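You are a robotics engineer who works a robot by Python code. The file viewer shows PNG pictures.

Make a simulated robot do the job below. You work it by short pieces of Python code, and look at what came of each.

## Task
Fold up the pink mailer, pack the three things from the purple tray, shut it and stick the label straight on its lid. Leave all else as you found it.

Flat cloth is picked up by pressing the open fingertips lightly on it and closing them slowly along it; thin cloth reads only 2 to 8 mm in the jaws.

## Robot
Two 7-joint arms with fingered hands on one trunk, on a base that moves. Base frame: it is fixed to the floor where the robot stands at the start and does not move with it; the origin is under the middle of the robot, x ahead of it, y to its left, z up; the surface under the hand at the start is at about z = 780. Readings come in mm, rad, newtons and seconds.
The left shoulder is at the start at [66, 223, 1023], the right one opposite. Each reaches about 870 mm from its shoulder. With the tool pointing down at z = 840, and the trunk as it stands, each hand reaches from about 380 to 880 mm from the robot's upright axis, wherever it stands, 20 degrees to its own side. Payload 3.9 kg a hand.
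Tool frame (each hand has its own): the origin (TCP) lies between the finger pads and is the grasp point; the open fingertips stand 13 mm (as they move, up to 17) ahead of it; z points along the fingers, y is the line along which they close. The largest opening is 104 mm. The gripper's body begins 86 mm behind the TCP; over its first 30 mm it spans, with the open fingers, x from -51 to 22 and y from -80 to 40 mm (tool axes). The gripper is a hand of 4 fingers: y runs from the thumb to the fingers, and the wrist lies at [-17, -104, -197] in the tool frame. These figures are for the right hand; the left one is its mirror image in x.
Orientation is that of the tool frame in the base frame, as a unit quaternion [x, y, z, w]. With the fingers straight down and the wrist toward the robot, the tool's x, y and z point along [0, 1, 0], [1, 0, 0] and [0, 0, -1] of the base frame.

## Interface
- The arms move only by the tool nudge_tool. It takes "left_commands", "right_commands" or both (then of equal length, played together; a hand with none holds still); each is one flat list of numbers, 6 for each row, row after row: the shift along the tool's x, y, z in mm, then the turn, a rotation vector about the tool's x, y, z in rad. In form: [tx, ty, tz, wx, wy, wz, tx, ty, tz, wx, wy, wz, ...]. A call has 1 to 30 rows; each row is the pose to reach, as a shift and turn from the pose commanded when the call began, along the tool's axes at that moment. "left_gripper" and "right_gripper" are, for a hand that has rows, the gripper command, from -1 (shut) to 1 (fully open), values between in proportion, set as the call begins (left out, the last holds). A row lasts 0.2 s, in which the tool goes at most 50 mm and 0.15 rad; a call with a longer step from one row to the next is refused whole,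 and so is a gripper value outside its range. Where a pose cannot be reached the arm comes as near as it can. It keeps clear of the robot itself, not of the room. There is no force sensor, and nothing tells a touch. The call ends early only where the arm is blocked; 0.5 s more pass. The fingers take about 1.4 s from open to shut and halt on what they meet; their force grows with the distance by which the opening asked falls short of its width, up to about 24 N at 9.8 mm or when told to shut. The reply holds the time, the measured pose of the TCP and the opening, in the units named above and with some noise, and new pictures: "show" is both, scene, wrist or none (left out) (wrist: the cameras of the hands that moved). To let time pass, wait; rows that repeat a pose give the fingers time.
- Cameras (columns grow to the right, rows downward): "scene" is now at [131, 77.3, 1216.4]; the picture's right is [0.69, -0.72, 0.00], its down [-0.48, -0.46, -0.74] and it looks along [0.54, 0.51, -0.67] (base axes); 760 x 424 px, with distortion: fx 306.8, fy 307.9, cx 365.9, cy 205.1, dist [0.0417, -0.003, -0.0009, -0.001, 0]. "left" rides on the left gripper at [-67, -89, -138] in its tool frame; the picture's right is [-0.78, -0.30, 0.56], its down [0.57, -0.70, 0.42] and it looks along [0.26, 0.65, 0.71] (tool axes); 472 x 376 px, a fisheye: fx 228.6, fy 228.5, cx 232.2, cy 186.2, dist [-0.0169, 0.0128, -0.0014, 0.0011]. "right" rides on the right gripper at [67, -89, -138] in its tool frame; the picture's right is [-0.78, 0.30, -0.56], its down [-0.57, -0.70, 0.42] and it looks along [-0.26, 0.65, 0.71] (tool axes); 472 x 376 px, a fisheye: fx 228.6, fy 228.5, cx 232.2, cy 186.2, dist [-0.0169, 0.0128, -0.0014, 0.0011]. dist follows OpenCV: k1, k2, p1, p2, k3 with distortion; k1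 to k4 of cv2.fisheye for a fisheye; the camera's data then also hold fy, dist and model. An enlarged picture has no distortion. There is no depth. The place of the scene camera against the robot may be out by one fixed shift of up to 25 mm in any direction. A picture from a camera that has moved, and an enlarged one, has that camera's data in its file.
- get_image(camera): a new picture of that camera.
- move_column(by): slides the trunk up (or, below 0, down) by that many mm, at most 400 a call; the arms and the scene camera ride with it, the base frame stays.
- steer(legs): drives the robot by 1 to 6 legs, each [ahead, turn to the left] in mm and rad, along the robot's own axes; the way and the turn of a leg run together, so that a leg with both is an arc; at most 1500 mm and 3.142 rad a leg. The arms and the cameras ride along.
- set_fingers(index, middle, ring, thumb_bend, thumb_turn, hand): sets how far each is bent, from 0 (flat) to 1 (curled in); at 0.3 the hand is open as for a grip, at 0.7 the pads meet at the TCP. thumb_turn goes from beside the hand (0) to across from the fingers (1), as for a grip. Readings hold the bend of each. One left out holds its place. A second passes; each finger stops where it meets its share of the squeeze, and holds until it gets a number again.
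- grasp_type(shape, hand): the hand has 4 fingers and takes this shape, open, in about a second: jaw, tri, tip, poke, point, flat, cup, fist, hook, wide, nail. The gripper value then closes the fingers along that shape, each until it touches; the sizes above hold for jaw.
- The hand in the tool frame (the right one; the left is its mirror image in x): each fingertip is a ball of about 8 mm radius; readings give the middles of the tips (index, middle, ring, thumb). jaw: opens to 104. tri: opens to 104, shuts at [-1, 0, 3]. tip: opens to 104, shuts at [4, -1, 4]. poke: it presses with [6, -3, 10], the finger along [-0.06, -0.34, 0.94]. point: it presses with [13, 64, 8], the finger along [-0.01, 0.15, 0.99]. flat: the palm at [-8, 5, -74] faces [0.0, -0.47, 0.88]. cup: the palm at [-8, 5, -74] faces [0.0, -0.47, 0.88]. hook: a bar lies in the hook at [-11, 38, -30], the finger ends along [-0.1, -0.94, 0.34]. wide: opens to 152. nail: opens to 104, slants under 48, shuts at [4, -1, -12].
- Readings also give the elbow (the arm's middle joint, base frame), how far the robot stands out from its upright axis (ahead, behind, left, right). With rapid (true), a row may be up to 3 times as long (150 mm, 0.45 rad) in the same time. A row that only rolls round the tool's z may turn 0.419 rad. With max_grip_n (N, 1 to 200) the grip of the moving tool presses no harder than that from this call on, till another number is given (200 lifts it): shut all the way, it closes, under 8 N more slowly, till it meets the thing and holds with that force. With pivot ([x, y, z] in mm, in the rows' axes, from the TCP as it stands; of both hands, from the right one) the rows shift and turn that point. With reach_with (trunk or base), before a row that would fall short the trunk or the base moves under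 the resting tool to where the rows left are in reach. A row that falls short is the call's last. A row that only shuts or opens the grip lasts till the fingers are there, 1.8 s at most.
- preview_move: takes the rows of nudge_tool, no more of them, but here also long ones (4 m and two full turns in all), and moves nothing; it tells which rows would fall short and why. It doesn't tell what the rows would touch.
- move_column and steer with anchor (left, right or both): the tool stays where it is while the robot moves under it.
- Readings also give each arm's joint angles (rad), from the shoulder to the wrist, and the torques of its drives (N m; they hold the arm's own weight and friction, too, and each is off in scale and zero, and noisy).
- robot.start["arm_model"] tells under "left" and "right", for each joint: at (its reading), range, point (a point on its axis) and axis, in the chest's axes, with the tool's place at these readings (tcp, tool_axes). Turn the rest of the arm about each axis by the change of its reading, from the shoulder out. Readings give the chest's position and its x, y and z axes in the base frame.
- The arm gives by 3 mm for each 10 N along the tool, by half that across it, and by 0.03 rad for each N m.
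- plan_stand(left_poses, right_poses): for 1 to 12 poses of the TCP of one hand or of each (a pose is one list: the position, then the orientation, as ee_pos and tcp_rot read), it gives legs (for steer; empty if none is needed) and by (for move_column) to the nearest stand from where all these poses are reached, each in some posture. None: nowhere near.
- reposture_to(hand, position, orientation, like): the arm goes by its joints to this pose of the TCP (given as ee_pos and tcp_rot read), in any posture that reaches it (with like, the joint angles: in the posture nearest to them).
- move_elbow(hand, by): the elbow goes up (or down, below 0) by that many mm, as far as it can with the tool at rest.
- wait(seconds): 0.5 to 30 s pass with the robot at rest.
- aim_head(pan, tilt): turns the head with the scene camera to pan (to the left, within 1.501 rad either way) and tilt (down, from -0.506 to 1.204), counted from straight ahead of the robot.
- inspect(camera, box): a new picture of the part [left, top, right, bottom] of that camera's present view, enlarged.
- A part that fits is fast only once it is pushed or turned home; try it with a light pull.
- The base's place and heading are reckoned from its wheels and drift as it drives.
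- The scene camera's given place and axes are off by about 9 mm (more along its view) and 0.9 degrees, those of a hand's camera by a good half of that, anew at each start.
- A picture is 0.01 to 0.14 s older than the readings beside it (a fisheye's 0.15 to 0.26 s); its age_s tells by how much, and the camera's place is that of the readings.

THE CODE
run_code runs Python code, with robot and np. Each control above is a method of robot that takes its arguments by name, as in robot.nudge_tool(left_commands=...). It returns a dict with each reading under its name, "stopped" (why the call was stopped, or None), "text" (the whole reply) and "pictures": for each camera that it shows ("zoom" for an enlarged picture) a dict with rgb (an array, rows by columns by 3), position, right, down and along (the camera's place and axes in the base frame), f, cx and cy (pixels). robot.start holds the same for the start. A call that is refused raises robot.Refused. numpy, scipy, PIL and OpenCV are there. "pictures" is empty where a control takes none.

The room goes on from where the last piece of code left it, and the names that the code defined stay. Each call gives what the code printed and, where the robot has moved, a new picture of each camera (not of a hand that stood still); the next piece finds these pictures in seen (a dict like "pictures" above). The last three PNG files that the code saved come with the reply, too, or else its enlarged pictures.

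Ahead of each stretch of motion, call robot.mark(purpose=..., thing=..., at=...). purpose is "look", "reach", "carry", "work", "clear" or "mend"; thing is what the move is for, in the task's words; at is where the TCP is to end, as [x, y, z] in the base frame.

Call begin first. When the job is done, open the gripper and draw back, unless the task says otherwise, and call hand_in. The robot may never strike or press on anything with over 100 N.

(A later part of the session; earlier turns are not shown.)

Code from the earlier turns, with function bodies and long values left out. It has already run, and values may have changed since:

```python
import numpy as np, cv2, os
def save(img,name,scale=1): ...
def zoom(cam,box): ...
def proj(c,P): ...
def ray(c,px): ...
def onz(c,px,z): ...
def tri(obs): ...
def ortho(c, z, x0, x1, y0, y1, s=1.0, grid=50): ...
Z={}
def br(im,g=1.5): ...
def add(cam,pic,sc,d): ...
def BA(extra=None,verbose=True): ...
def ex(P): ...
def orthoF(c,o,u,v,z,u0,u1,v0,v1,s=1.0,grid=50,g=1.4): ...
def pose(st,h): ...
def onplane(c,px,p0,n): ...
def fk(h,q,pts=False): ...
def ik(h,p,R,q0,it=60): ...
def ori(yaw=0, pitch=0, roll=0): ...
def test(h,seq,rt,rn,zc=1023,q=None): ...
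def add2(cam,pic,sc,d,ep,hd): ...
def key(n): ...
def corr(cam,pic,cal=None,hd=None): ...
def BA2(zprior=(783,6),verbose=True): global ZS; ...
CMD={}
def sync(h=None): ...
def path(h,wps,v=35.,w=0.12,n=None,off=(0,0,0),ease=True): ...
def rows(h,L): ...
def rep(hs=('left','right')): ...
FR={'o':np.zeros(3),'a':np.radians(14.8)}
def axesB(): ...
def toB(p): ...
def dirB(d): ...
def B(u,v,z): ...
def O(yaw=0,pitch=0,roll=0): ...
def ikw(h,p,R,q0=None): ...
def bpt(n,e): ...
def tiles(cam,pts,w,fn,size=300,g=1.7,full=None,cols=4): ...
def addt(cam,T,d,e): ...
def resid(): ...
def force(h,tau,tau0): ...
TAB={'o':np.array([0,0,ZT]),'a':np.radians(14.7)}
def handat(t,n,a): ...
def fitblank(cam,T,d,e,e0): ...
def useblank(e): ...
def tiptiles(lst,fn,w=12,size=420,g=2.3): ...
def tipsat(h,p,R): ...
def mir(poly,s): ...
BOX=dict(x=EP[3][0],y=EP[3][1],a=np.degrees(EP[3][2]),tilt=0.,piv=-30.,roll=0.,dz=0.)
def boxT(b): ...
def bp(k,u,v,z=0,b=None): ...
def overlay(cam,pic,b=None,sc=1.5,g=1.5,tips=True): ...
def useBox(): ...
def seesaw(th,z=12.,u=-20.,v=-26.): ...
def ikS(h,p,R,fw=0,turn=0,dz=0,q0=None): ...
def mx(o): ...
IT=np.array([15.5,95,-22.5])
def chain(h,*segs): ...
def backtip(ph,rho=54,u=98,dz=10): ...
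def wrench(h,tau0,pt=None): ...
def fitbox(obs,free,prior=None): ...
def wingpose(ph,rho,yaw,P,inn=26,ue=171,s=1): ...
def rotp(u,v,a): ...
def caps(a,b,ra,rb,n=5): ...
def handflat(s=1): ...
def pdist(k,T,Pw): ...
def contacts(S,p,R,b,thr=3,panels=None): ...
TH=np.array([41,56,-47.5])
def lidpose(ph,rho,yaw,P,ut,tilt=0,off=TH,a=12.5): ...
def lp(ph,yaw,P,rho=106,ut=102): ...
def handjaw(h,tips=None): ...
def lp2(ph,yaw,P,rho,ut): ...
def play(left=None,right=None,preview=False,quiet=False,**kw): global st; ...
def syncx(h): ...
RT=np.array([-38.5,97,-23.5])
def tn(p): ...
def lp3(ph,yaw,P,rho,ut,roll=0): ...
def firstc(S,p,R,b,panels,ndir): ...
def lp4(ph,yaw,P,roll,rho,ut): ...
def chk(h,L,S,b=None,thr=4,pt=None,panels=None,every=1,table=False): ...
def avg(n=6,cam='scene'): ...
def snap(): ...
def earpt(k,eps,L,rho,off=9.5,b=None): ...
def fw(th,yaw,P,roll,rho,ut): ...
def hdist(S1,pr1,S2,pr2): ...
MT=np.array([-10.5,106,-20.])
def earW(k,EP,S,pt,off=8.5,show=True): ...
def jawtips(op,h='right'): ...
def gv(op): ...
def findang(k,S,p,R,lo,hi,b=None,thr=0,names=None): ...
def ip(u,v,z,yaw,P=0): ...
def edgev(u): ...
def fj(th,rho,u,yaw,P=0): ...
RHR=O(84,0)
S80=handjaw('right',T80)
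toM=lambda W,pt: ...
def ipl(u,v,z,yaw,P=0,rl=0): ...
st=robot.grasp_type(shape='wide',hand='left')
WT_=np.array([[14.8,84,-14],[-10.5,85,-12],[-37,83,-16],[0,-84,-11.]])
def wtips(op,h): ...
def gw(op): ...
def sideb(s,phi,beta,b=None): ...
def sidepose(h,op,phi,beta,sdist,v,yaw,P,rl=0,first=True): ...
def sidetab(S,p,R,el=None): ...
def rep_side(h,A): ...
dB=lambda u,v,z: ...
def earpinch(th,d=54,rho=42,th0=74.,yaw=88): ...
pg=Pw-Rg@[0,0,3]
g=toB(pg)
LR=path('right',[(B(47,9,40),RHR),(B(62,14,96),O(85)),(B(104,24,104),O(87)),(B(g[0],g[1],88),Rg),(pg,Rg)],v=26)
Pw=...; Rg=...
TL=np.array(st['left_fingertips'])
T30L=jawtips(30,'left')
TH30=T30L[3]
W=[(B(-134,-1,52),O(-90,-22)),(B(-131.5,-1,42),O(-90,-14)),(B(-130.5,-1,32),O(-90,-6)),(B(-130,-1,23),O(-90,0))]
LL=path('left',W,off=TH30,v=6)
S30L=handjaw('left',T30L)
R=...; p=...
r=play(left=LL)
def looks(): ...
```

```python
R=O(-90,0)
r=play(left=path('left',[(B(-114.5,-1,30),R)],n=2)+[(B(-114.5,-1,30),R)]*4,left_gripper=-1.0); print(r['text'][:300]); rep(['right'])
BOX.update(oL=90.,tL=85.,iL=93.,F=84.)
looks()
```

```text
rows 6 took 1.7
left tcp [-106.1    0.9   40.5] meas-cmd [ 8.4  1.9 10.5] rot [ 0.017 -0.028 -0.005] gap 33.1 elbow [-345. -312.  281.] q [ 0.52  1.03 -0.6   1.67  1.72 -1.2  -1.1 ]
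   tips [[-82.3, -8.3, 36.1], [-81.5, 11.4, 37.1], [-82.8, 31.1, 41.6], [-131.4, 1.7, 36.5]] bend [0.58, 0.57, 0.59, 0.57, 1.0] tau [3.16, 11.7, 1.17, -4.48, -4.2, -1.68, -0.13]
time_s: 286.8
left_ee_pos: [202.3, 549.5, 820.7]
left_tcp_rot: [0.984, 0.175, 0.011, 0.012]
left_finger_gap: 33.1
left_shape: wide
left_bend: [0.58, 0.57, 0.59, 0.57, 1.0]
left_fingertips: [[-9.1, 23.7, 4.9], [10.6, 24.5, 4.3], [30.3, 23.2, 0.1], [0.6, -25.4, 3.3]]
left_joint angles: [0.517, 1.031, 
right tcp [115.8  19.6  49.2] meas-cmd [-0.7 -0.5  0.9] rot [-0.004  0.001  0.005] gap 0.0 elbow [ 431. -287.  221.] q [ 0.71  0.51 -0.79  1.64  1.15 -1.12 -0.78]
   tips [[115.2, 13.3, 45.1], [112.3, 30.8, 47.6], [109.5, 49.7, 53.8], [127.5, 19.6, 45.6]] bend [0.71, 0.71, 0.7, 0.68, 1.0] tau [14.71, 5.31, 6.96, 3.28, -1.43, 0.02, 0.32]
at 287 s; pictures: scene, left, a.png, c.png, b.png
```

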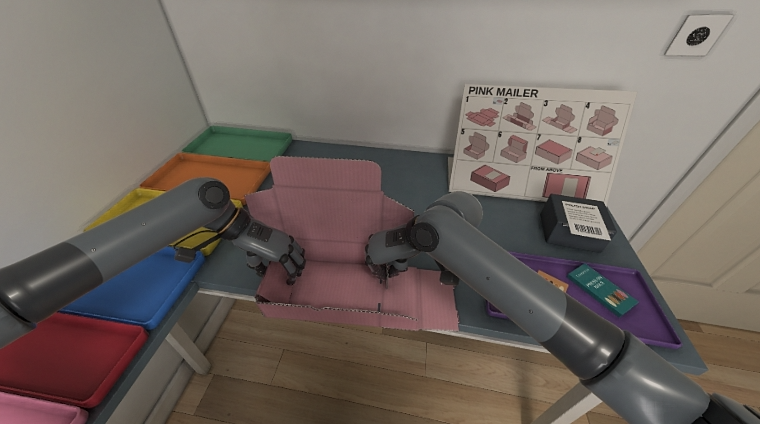

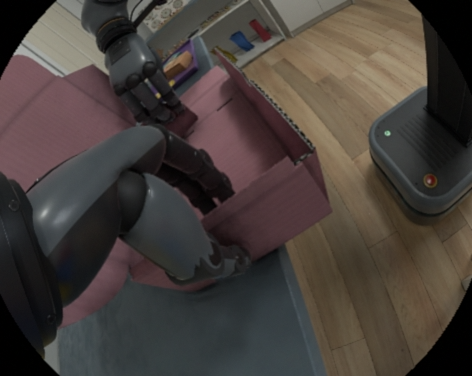

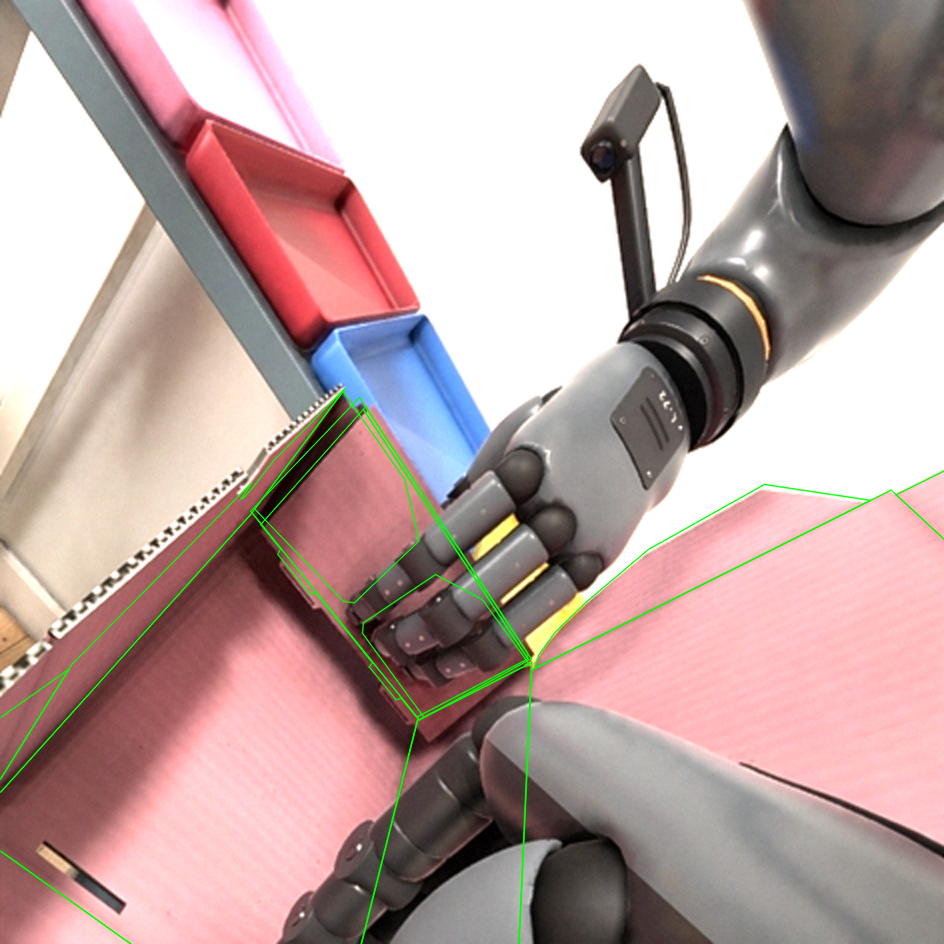

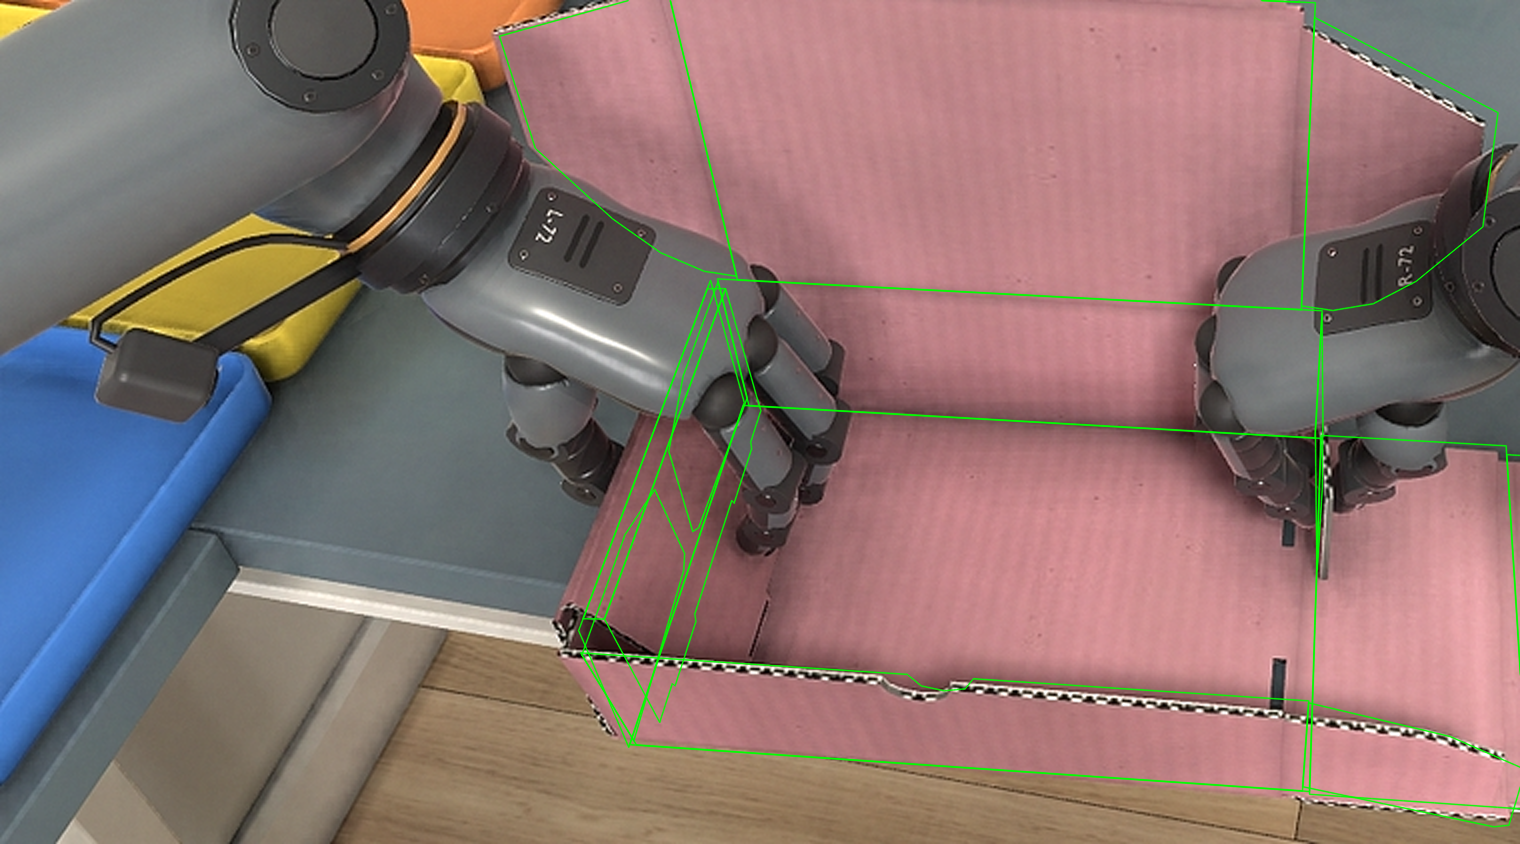

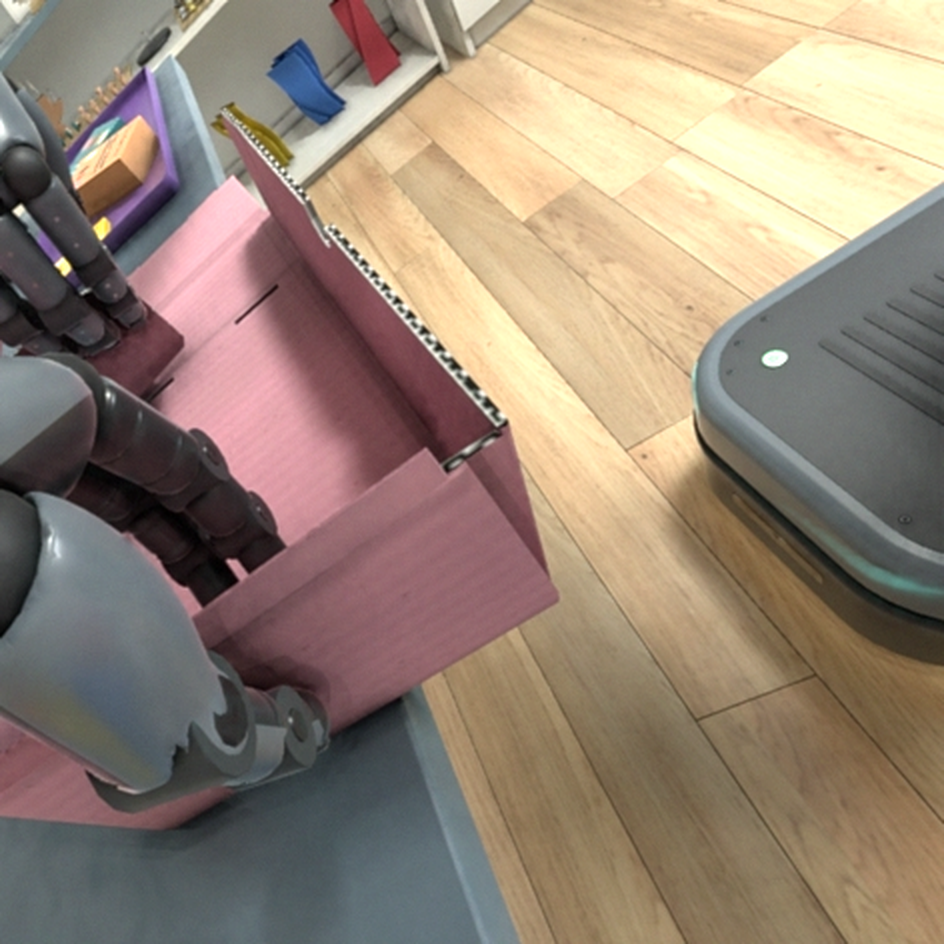

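```python
import inspect as _insp
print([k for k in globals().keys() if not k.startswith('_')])
print(BOX)
print(FR, TAB)
r=robot.get_image(camera='scene')
print(r['text'][:3000])
```

```text
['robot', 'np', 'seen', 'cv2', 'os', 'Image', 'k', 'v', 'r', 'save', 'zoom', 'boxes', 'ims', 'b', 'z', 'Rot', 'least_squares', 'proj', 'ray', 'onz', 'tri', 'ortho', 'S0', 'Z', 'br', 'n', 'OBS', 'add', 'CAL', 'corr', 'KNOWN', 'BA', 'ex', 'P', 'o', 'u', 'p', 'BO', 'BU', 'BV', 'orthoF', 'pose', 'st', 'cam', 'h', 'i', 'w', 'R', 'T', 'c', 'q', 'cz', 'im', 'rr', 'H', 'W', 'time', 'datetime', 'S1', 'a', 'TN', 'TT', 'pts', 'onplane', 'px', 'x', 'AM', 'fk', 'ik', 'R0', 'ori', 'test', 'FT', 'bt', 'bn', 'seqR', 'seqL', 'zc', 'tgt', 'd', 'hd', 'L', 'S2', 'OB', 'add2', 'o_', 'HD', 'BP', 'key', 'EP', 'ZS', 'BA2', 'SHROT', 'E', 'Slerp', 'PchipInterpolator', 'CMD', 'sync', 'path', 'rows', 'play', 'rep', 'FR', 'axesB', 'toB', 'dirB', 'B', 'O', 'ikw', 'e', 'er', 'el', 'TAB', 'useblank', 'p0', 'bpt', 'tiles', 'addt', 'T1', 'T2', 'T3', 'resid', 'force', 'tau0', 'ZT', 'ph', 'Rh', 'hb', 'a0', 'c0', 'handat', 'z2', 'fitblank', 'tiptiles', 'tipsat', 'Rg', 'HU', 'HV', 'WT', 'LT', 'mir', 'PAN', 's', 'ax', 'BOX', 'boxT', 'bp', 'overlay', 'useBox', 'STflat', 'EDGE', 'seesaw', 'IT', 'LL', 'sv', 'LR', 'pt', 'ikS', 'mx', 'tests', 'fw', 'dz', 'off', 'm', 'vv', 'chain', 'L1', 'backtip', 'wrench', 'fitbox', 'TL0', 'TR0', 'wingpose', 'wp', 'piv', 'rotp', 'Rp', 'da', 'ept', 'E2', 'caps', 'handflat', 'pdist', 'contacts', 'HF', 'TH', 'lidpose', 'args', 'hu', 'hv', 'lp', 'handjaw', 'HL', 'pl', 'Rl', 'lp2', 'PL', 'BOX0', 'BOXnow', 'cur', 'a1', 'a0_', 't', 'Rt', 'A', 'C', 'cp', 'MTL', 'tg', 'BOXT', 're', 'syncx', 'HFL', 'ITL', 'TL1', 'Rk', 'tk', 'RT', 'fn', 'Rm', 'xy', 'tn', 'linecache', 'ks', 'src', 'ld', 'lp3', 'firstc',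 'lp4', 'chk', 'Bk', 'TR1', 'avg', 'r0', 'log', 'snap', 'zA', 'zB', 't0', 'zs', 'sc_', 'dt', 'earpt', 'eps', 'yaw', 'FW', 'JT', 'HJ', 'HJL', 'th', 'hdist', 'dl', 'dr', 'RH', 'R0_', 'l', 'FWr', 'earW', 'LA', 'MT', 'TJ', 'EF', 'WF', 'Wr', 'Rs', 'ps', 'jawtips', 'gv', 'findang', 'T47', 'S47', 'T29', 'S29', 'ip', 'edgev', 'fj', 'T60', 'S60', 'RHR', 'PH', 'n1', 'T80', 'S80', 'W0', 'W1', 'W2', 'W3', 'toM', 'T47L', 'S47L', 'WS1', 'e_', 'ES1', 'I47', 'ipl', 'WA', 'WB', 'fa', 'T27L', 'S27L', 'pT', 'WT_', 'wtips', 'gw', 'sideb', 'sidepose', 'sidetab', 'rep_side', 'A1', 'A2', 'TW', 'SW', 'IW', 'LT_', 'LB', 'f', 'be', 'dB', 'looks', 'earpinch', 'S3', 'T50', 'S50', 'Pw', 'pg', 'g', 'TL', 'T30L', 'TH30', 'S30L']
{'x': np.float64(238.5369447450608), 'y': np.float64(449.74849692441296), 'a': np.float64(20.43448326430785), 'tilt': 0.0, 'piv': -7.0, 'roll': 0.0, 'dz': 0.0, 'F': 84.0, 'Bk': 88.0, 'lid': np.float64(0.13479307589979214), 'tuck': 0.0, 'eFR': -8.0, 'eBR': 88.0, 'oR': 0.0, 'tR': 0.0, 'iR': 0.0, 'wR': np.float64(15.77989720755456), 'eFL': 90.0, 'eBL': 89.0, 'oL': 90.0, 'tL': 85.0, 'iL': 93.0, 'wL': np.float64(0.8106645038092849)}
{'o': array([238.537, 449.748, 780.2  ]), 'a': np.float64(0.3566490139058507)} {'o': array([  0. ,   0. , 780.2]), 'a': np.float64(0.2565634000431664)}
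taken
at 287 s; pictures: none, as the robot has not moved
```

```python
looks()
print(st.keys())
```

```text
dict_keys(['stopped', 'text', 'time_s', 'left_ee_pos', 'left_tcp_rot', 'left_finger_gap', 'left_shape', 'left_bend', 'left_fingertips', 'left_joint angles', 'left_joint torques', 'left_elbow', 'right_ee_pos', 'right_tcp_rot', 'right_finger_gap', 'right_shape', 'right_bend', 'right_fingertips', 'right_joint angles', 'right_joint torques', 'right_elbow', "left joints allow a turn about the tool's z of", 'trunk travel left (down, up)', 'robot x, y, heading', 'stands out', 'chest position', 'chest axes', 'head pan, tilt', 'pictures'])
at 287 s; pictures: a.png, c.png, b.png
```

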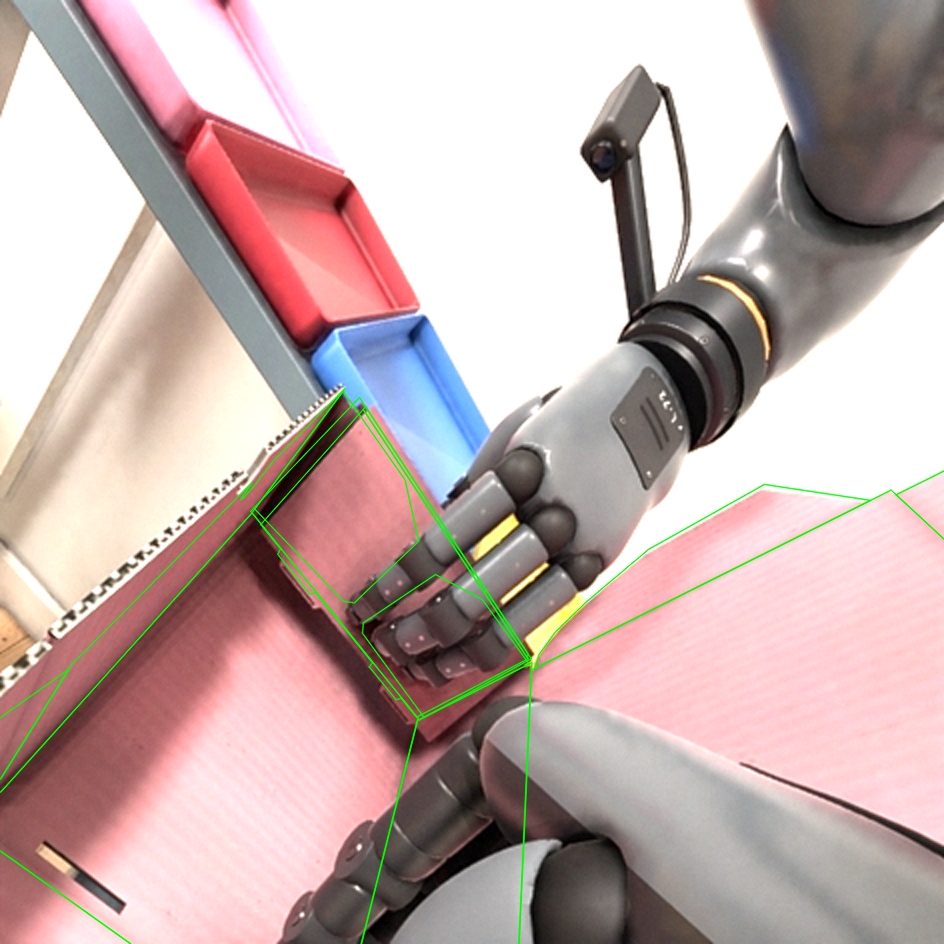

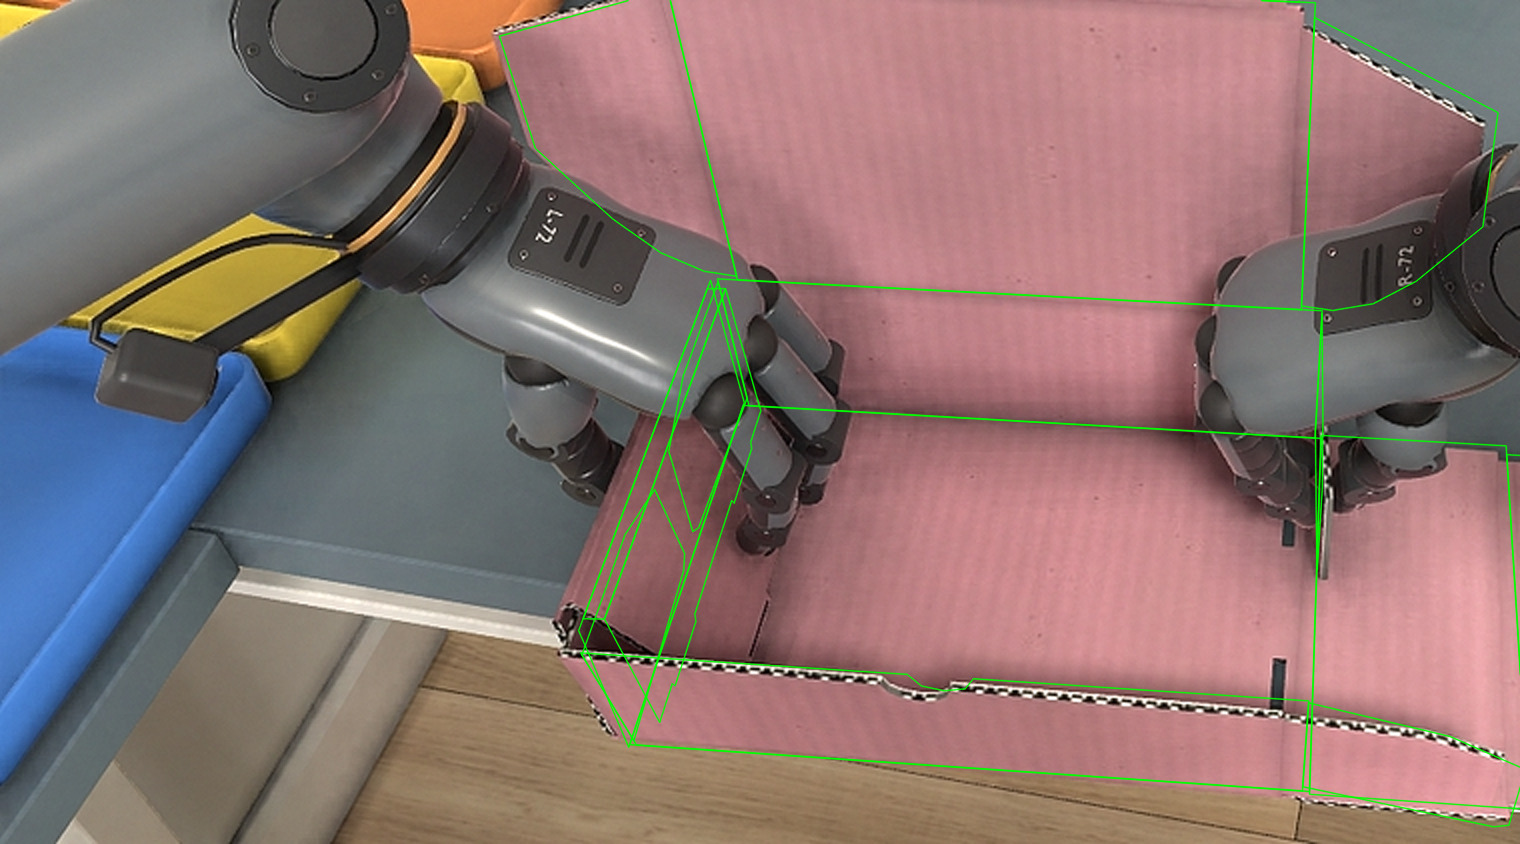

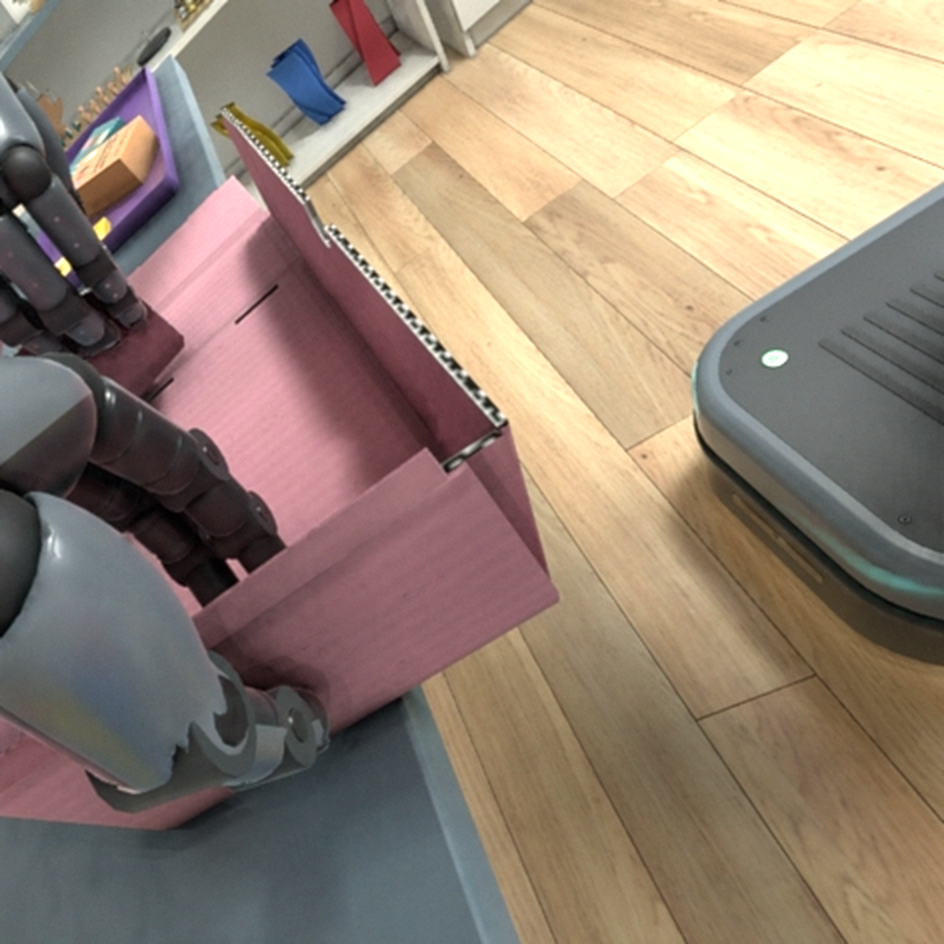

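```python
Z['r1']=zoom('right',[205,80,285,160]); save(br(Z['r1']['rgb'],2.8),'a.png',2)
Z['s1']=zoom('scene',[240,270,300,330]); save(br(Z['s1']['rgb'],2.0),'b.png',1.6)
Z['l1']=zoom('left',[240,130,320,210]); save(br(Z['l1']['rgb'],2.2),'c.png',2)
print(Z['r1']['rgb'].shape,Z['s1']['rgb'].shape,Z['l1']['rgb'].shape)
```

```text
(472, 472, 3) (422, 760, 3) (472, 472, 3)
at 287 s; pictures: a.png, b.png, c.png
```

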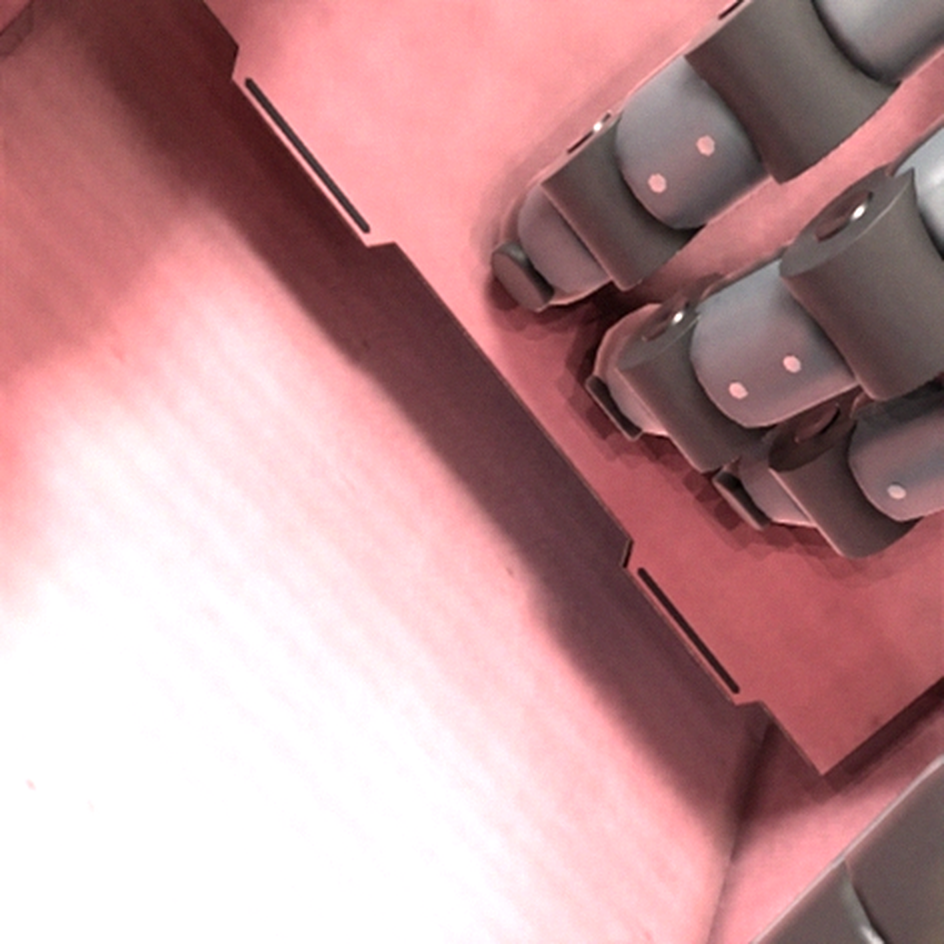

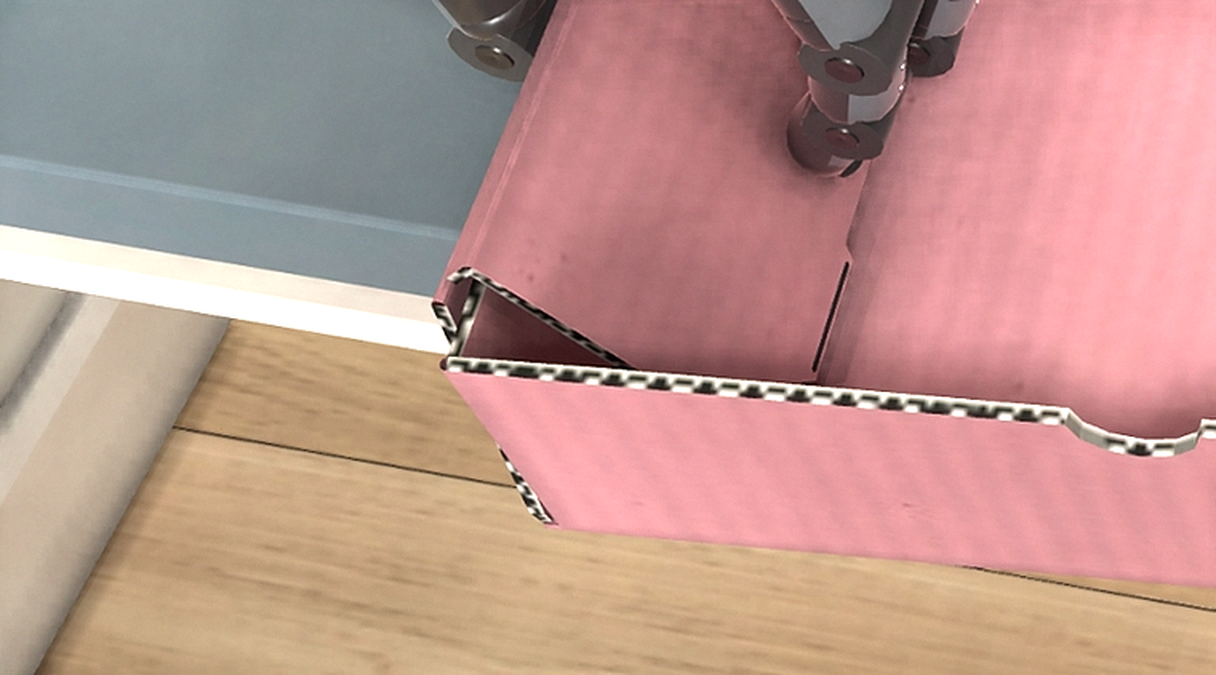

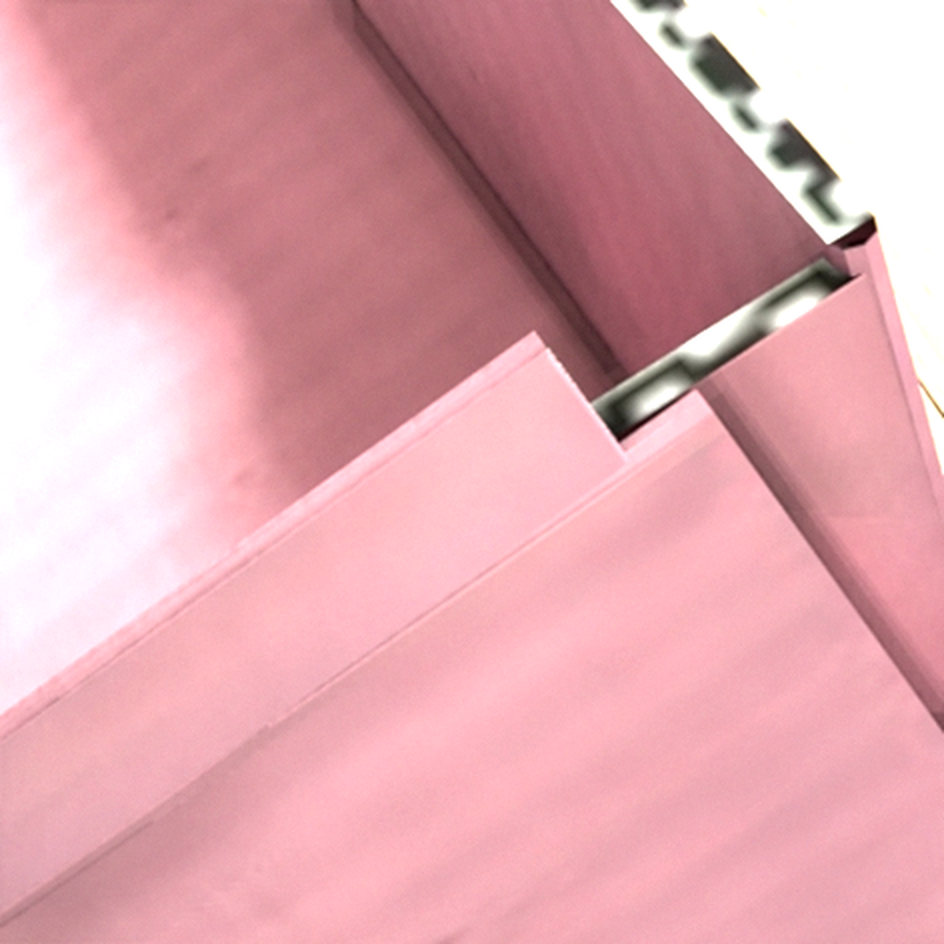

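```python
BOX.update(tL=70.,iL=80.)
obs=[('scene',Z['s1'],1.6,{('F',-115.6,-146.4,0):(449,357),('iL',-199,-71,-3):(470,268),('oL',-191.8,-75.3,-3):(432,305),('iL',-272,-52,-3):(818,378),('iL',-272,-26,-3):(853,262),('F',-115.6,-74.3,-3):(553,524)}),
('right',Z['r1'],2,{('iL',-272,-52,-3):(232,76),('iL',-272,-26,-3):(367,246),('iL',-272,26,-3):(624,568),('iL',-272,52,-3):(737,703),('iL',-268.9,68.6,-3):(822,774)}),
('left',Z['l1'],2,{('oL',-191.8,-75.3,-3):(700,398),('tL',-199,-71,-3):(545,345),('tL',-191.8,-71,-3):(625,458),('F',-115.6,-146.4,0):(830,245),('F',-115.6,-146.4,-3):(875,218)}),
('scene',Z['z2'],2,{('floor',111.6,-25,0):(1279,660),('floor',111.6,25,0):(1288,545),('lid',107.8,292,0):(1303,8),('wL',-171,263.5,0):(497,33),('wL',-171,212,0):(533,148)})]
fitbox(obs,['x','y','a','F','oL','tL','iL','Bk','lid'])
save(overlay('scene',Z['z2'],sc=2),'c.png'); save(overlay('right',Z['rz'],sc=2,g=2.4),'a.png'); save(overlay('scene',Z['s1'],sc=1.6),'b.png')
for k_,pt_ in [('iL',(-272,-39,-1.5)),('iL',(-199,0,0)),('oL',(-191.8,0,0)),('eFL',(-115.6,-145,0)),('eFL',(-159.9,-141.4,0)),('eFL',(-184.6,-128.4,0)),('eBL',(-160.4,143,0))]:
    print(k_,pt_,np.round(toB(bp(k_,*pt_)),1))
```

```text
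{'x': 237.8, 'y': 454.6, 'a': 18.9, 'F': 82.4, 'oL': 87.9, 'tL': 75.4, 'iL': 75.1, 'Bk': 94.6, 'lid': -9.5} origin in frame [-4.8  1. ] rms 1.18
iL (-272, -39, -1.5) [-80.  -36.   17.4]
iL (-199, 0, 0) [-118.6    4.1   78.7]
oL (-191.8, 0, 0) [-125.5    4.3   76.7]
eFL (-115.6, -145, 0) [-122.6  -79.5   73. ]
eFL (-159.9, -141.4, 0) [-121.4  -35.2   75.3]
eFL (-184.6, -128.4, 0) [-120.7   -9.    65.7]
eBL (-160.4, 143, 0) [-120.5   28.3   67.8]
at 287 s; pictures: c.png, a.png, b.png
```

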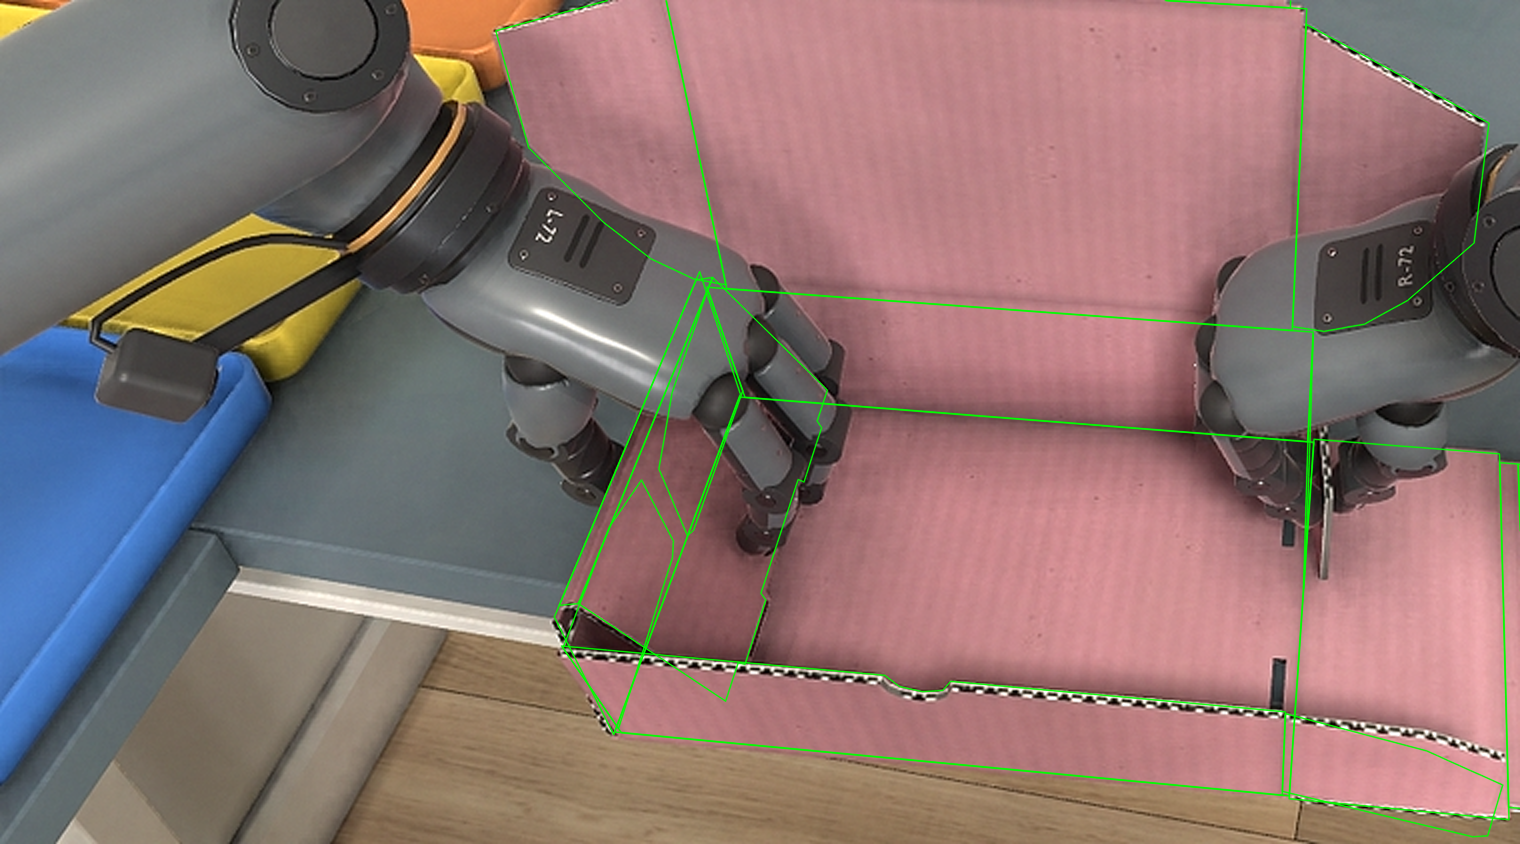

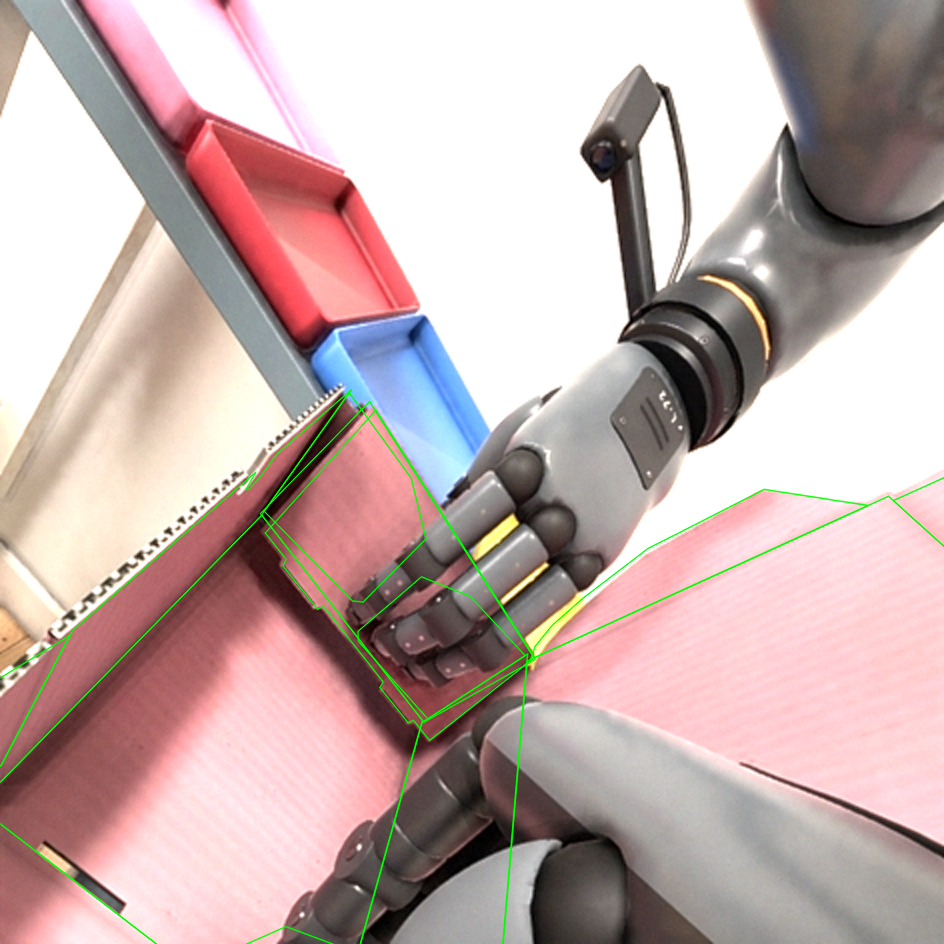

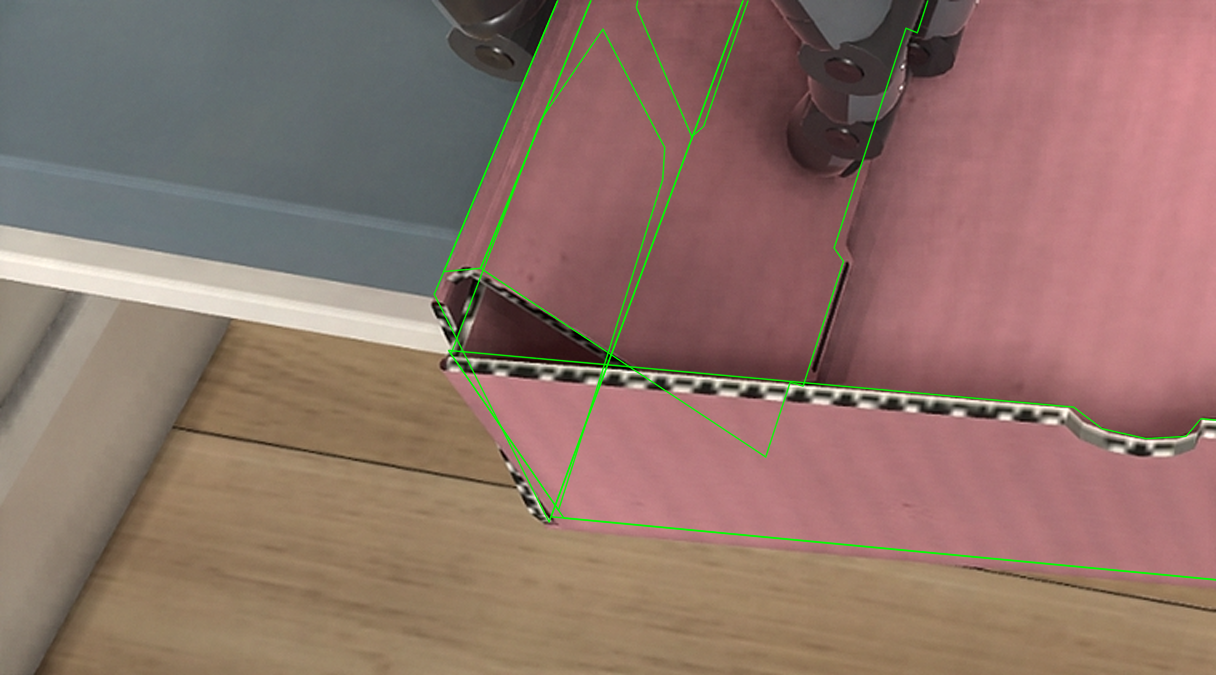

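```python
robot.mark(purpose='work',thing='left inner wall of the pink mailer',at=[float(x) for x in CMD['left'][0]])
st=robot.wait(seconds=2.0); rep()
print(WT_,IT,MT,RT,TH)
```

```text
left tcp [-105.9    0.9   40.3] meas-cmd [ 8.6  1.9 10.3] rot [ 0.018 -0.026 -0.009] gap 31.3 elbow [-345. -312.  281.] q [ 0.52  1.03 -0.6   1.67  1.71 -1.2  -1.1 ]
   tips [[-82.2, -8.3, 35.8], [-81.3, 12.7, 36.6], [-82.7, 31.6, 40.5], [-131.2, 1.8, 36.4]] bend [0.59, 0.57, 0.58, 0.58, 1.0] tau [3.83, 11.71, 1.39, -5.35, -4.02, -1.77, -0.16]
right tcp [115.7  19.6  49.4] meas-cmd [-0.8 -0.5  1.1] rot [-0.004  0.001  0.005] gap 0.0 elbow [ 431. -287.  221.] q [ 0.71  0.51 -0.79  1.64  1.15 -1.12 -0.78]
   tips [[115.1, 13.3, 45.3], [111.4, 31.8, 48.3], [108.9, 49.2, 54.5], [126.5, 19.9, 47.4]] bend [0.72, 0.71, 0.7, 0.67, 1.0] tau [13.67, 5.13, 7.46, 3.41, -1.49, -0.04, 0.31]
[[ 14.8  84.  -14. ]
 [-10.5  85.  -12. ]
 [-37.   83.  -16. ]
 [  0.  -84.  -11. ]] [ 15.5  95.  -22.5] [-10.5 106.  -20. ] [-38.5  97.  -23.5] [ 41.   56.  -47.5]
at 289 s; pictures: scene
```

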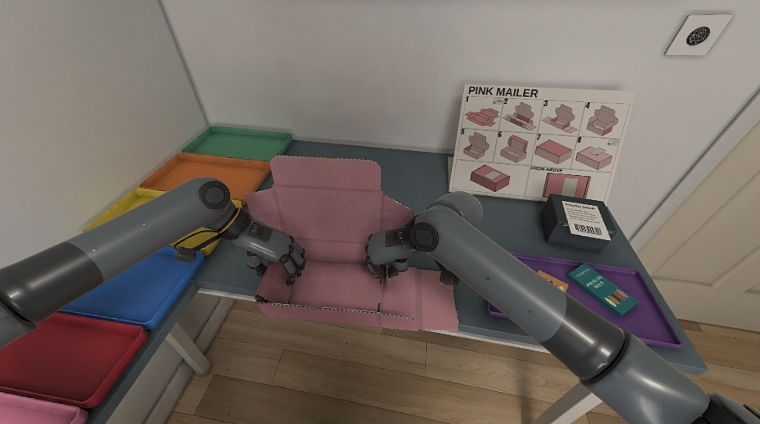

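```python
useBox(); rep()
p,R=pose(st,'left'); pL=p+dB(-1,0,-1)
robot.mark(purpose='mend',thing='left inner wall of the pink mailer',at=[float(x) for x in pL])
Lp=path('left',[(pL,O(-90,0))],n=3,ease=False)
play(left=Lp,left_gripper=gw(38))
robot.mark(purpose='clear',thing='back right ear of the pink mailer',at=[float(x) for x in CMD['right'][0]])
st=robot.grasp_type(shape='wide',hand='right'); rep()
looks()
```

```text
left tcp [-101.1   -2.8   40.3] meas-cmd [ 8.5  2.1 10.3] rot [ 0.018 -0.025 -0.009] gap 31.3 elbow [-332. -322.  281.] q [ 0.52  1.03 -0.6   1.67  1.71 -1.2  -1.1 ]
   tips [[-77.1, -11.4, 35.8], [-76.8, 9.7, 36.6], [-78.7, 28.5, 40.5], [-126.4, -2.6, 36.4]] bend [0.59, 0.57, 0.58, 0.58, 1.0] tau [3.83, 11.71, 1.39, -5.35, -4.02, -1.77, -0.16]
right tcp [119.9  21.8  49.4] meas-cmd [-0.8 -0.5  1.1] rot [-0.004  0.001  0.005] gap 0.0 elbow [ 443. -276.  221.] q [ 0.71  0.51 -0.79  1.64  1.15 -1.12 -0.78]
   tips [[119.5, 15.5, 45.3], [115.3, 33.8, 48.3], [112.3, 51.2, 54.5], [130.7, 22.3, 47.4]] bend [0.72, 0.71, 0.7, 0.67, 1.0] tau [13.67, 5.13, 7.46, 3.41, -1.49, -0.04, 0.31]
rows 3 took 1.1
left tcp [-100.9   -2.    41.6] meas-cmd [1.2 0.9 2.3] rot [ 0.004 -0.013 -0.009] gap 36.1 elbow [-326. -314.  280.] q [ 0.54  1.02 -0.61  1.66  1.71 -1.23 -1.11]
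   tips [[-76.3, -10.4, 37.7], [-77.7, 9.0, 39.2], [-73.2, 30.4, 41.0], [-127.5, -3.2, 38.2]] bend [0.57, 0.59, 0.55, 0.56, 1.0] tau [12.86, 8.36, 5.71, 1.53, -1.51, -0.46, 0.04]
left tcp [-102.2   -1.5   41.5] meas-cmd [-0.1  1.3  2.2] rot [ 0.005 -0.009 -0.005] gap 36.7 elbow [-327. -316.  281.] q [ 0.54  1.02 -0.61  1.66  1.71 -1.23 -1.1 ]
   tips [[-75.0, -10.3, 37.5], [-79.0, 9.5, 39.1], [-74.7, 31.0, 40.8], [-128.8, -2.9, 38.2]] bend [0.55, 0.59, 0.55, 0.56, 1.0] tau [13.24, 7.16, 5.47, 2.96, -0.83, -0.01, 0.1]
right tcp [120.8  23.4  48.4] meas-cmd [0.1 1.1 0.1] rot [-0.005 -0.    -0.001] gap 143.0 elbow [ 440. -277.  224.] q [ 0.71  0.52 -0.79  1.64  1.15 -1.12 -0.77]
   tips [[42.6, 8.5, 56.3], [43.3, 32.8, 59.8], [43.8, 58.3, 67.9], [201.7, 19.9, 58.9]] bend [0.18, 0.19, 0.17, 0.02, 0.96] tau [14.94, 1.32, 7.08, 5.75, -0.63, 0.74, 0.3]
at 291 s; pictures: scene, right, left, a.png, c.png, b.png
```

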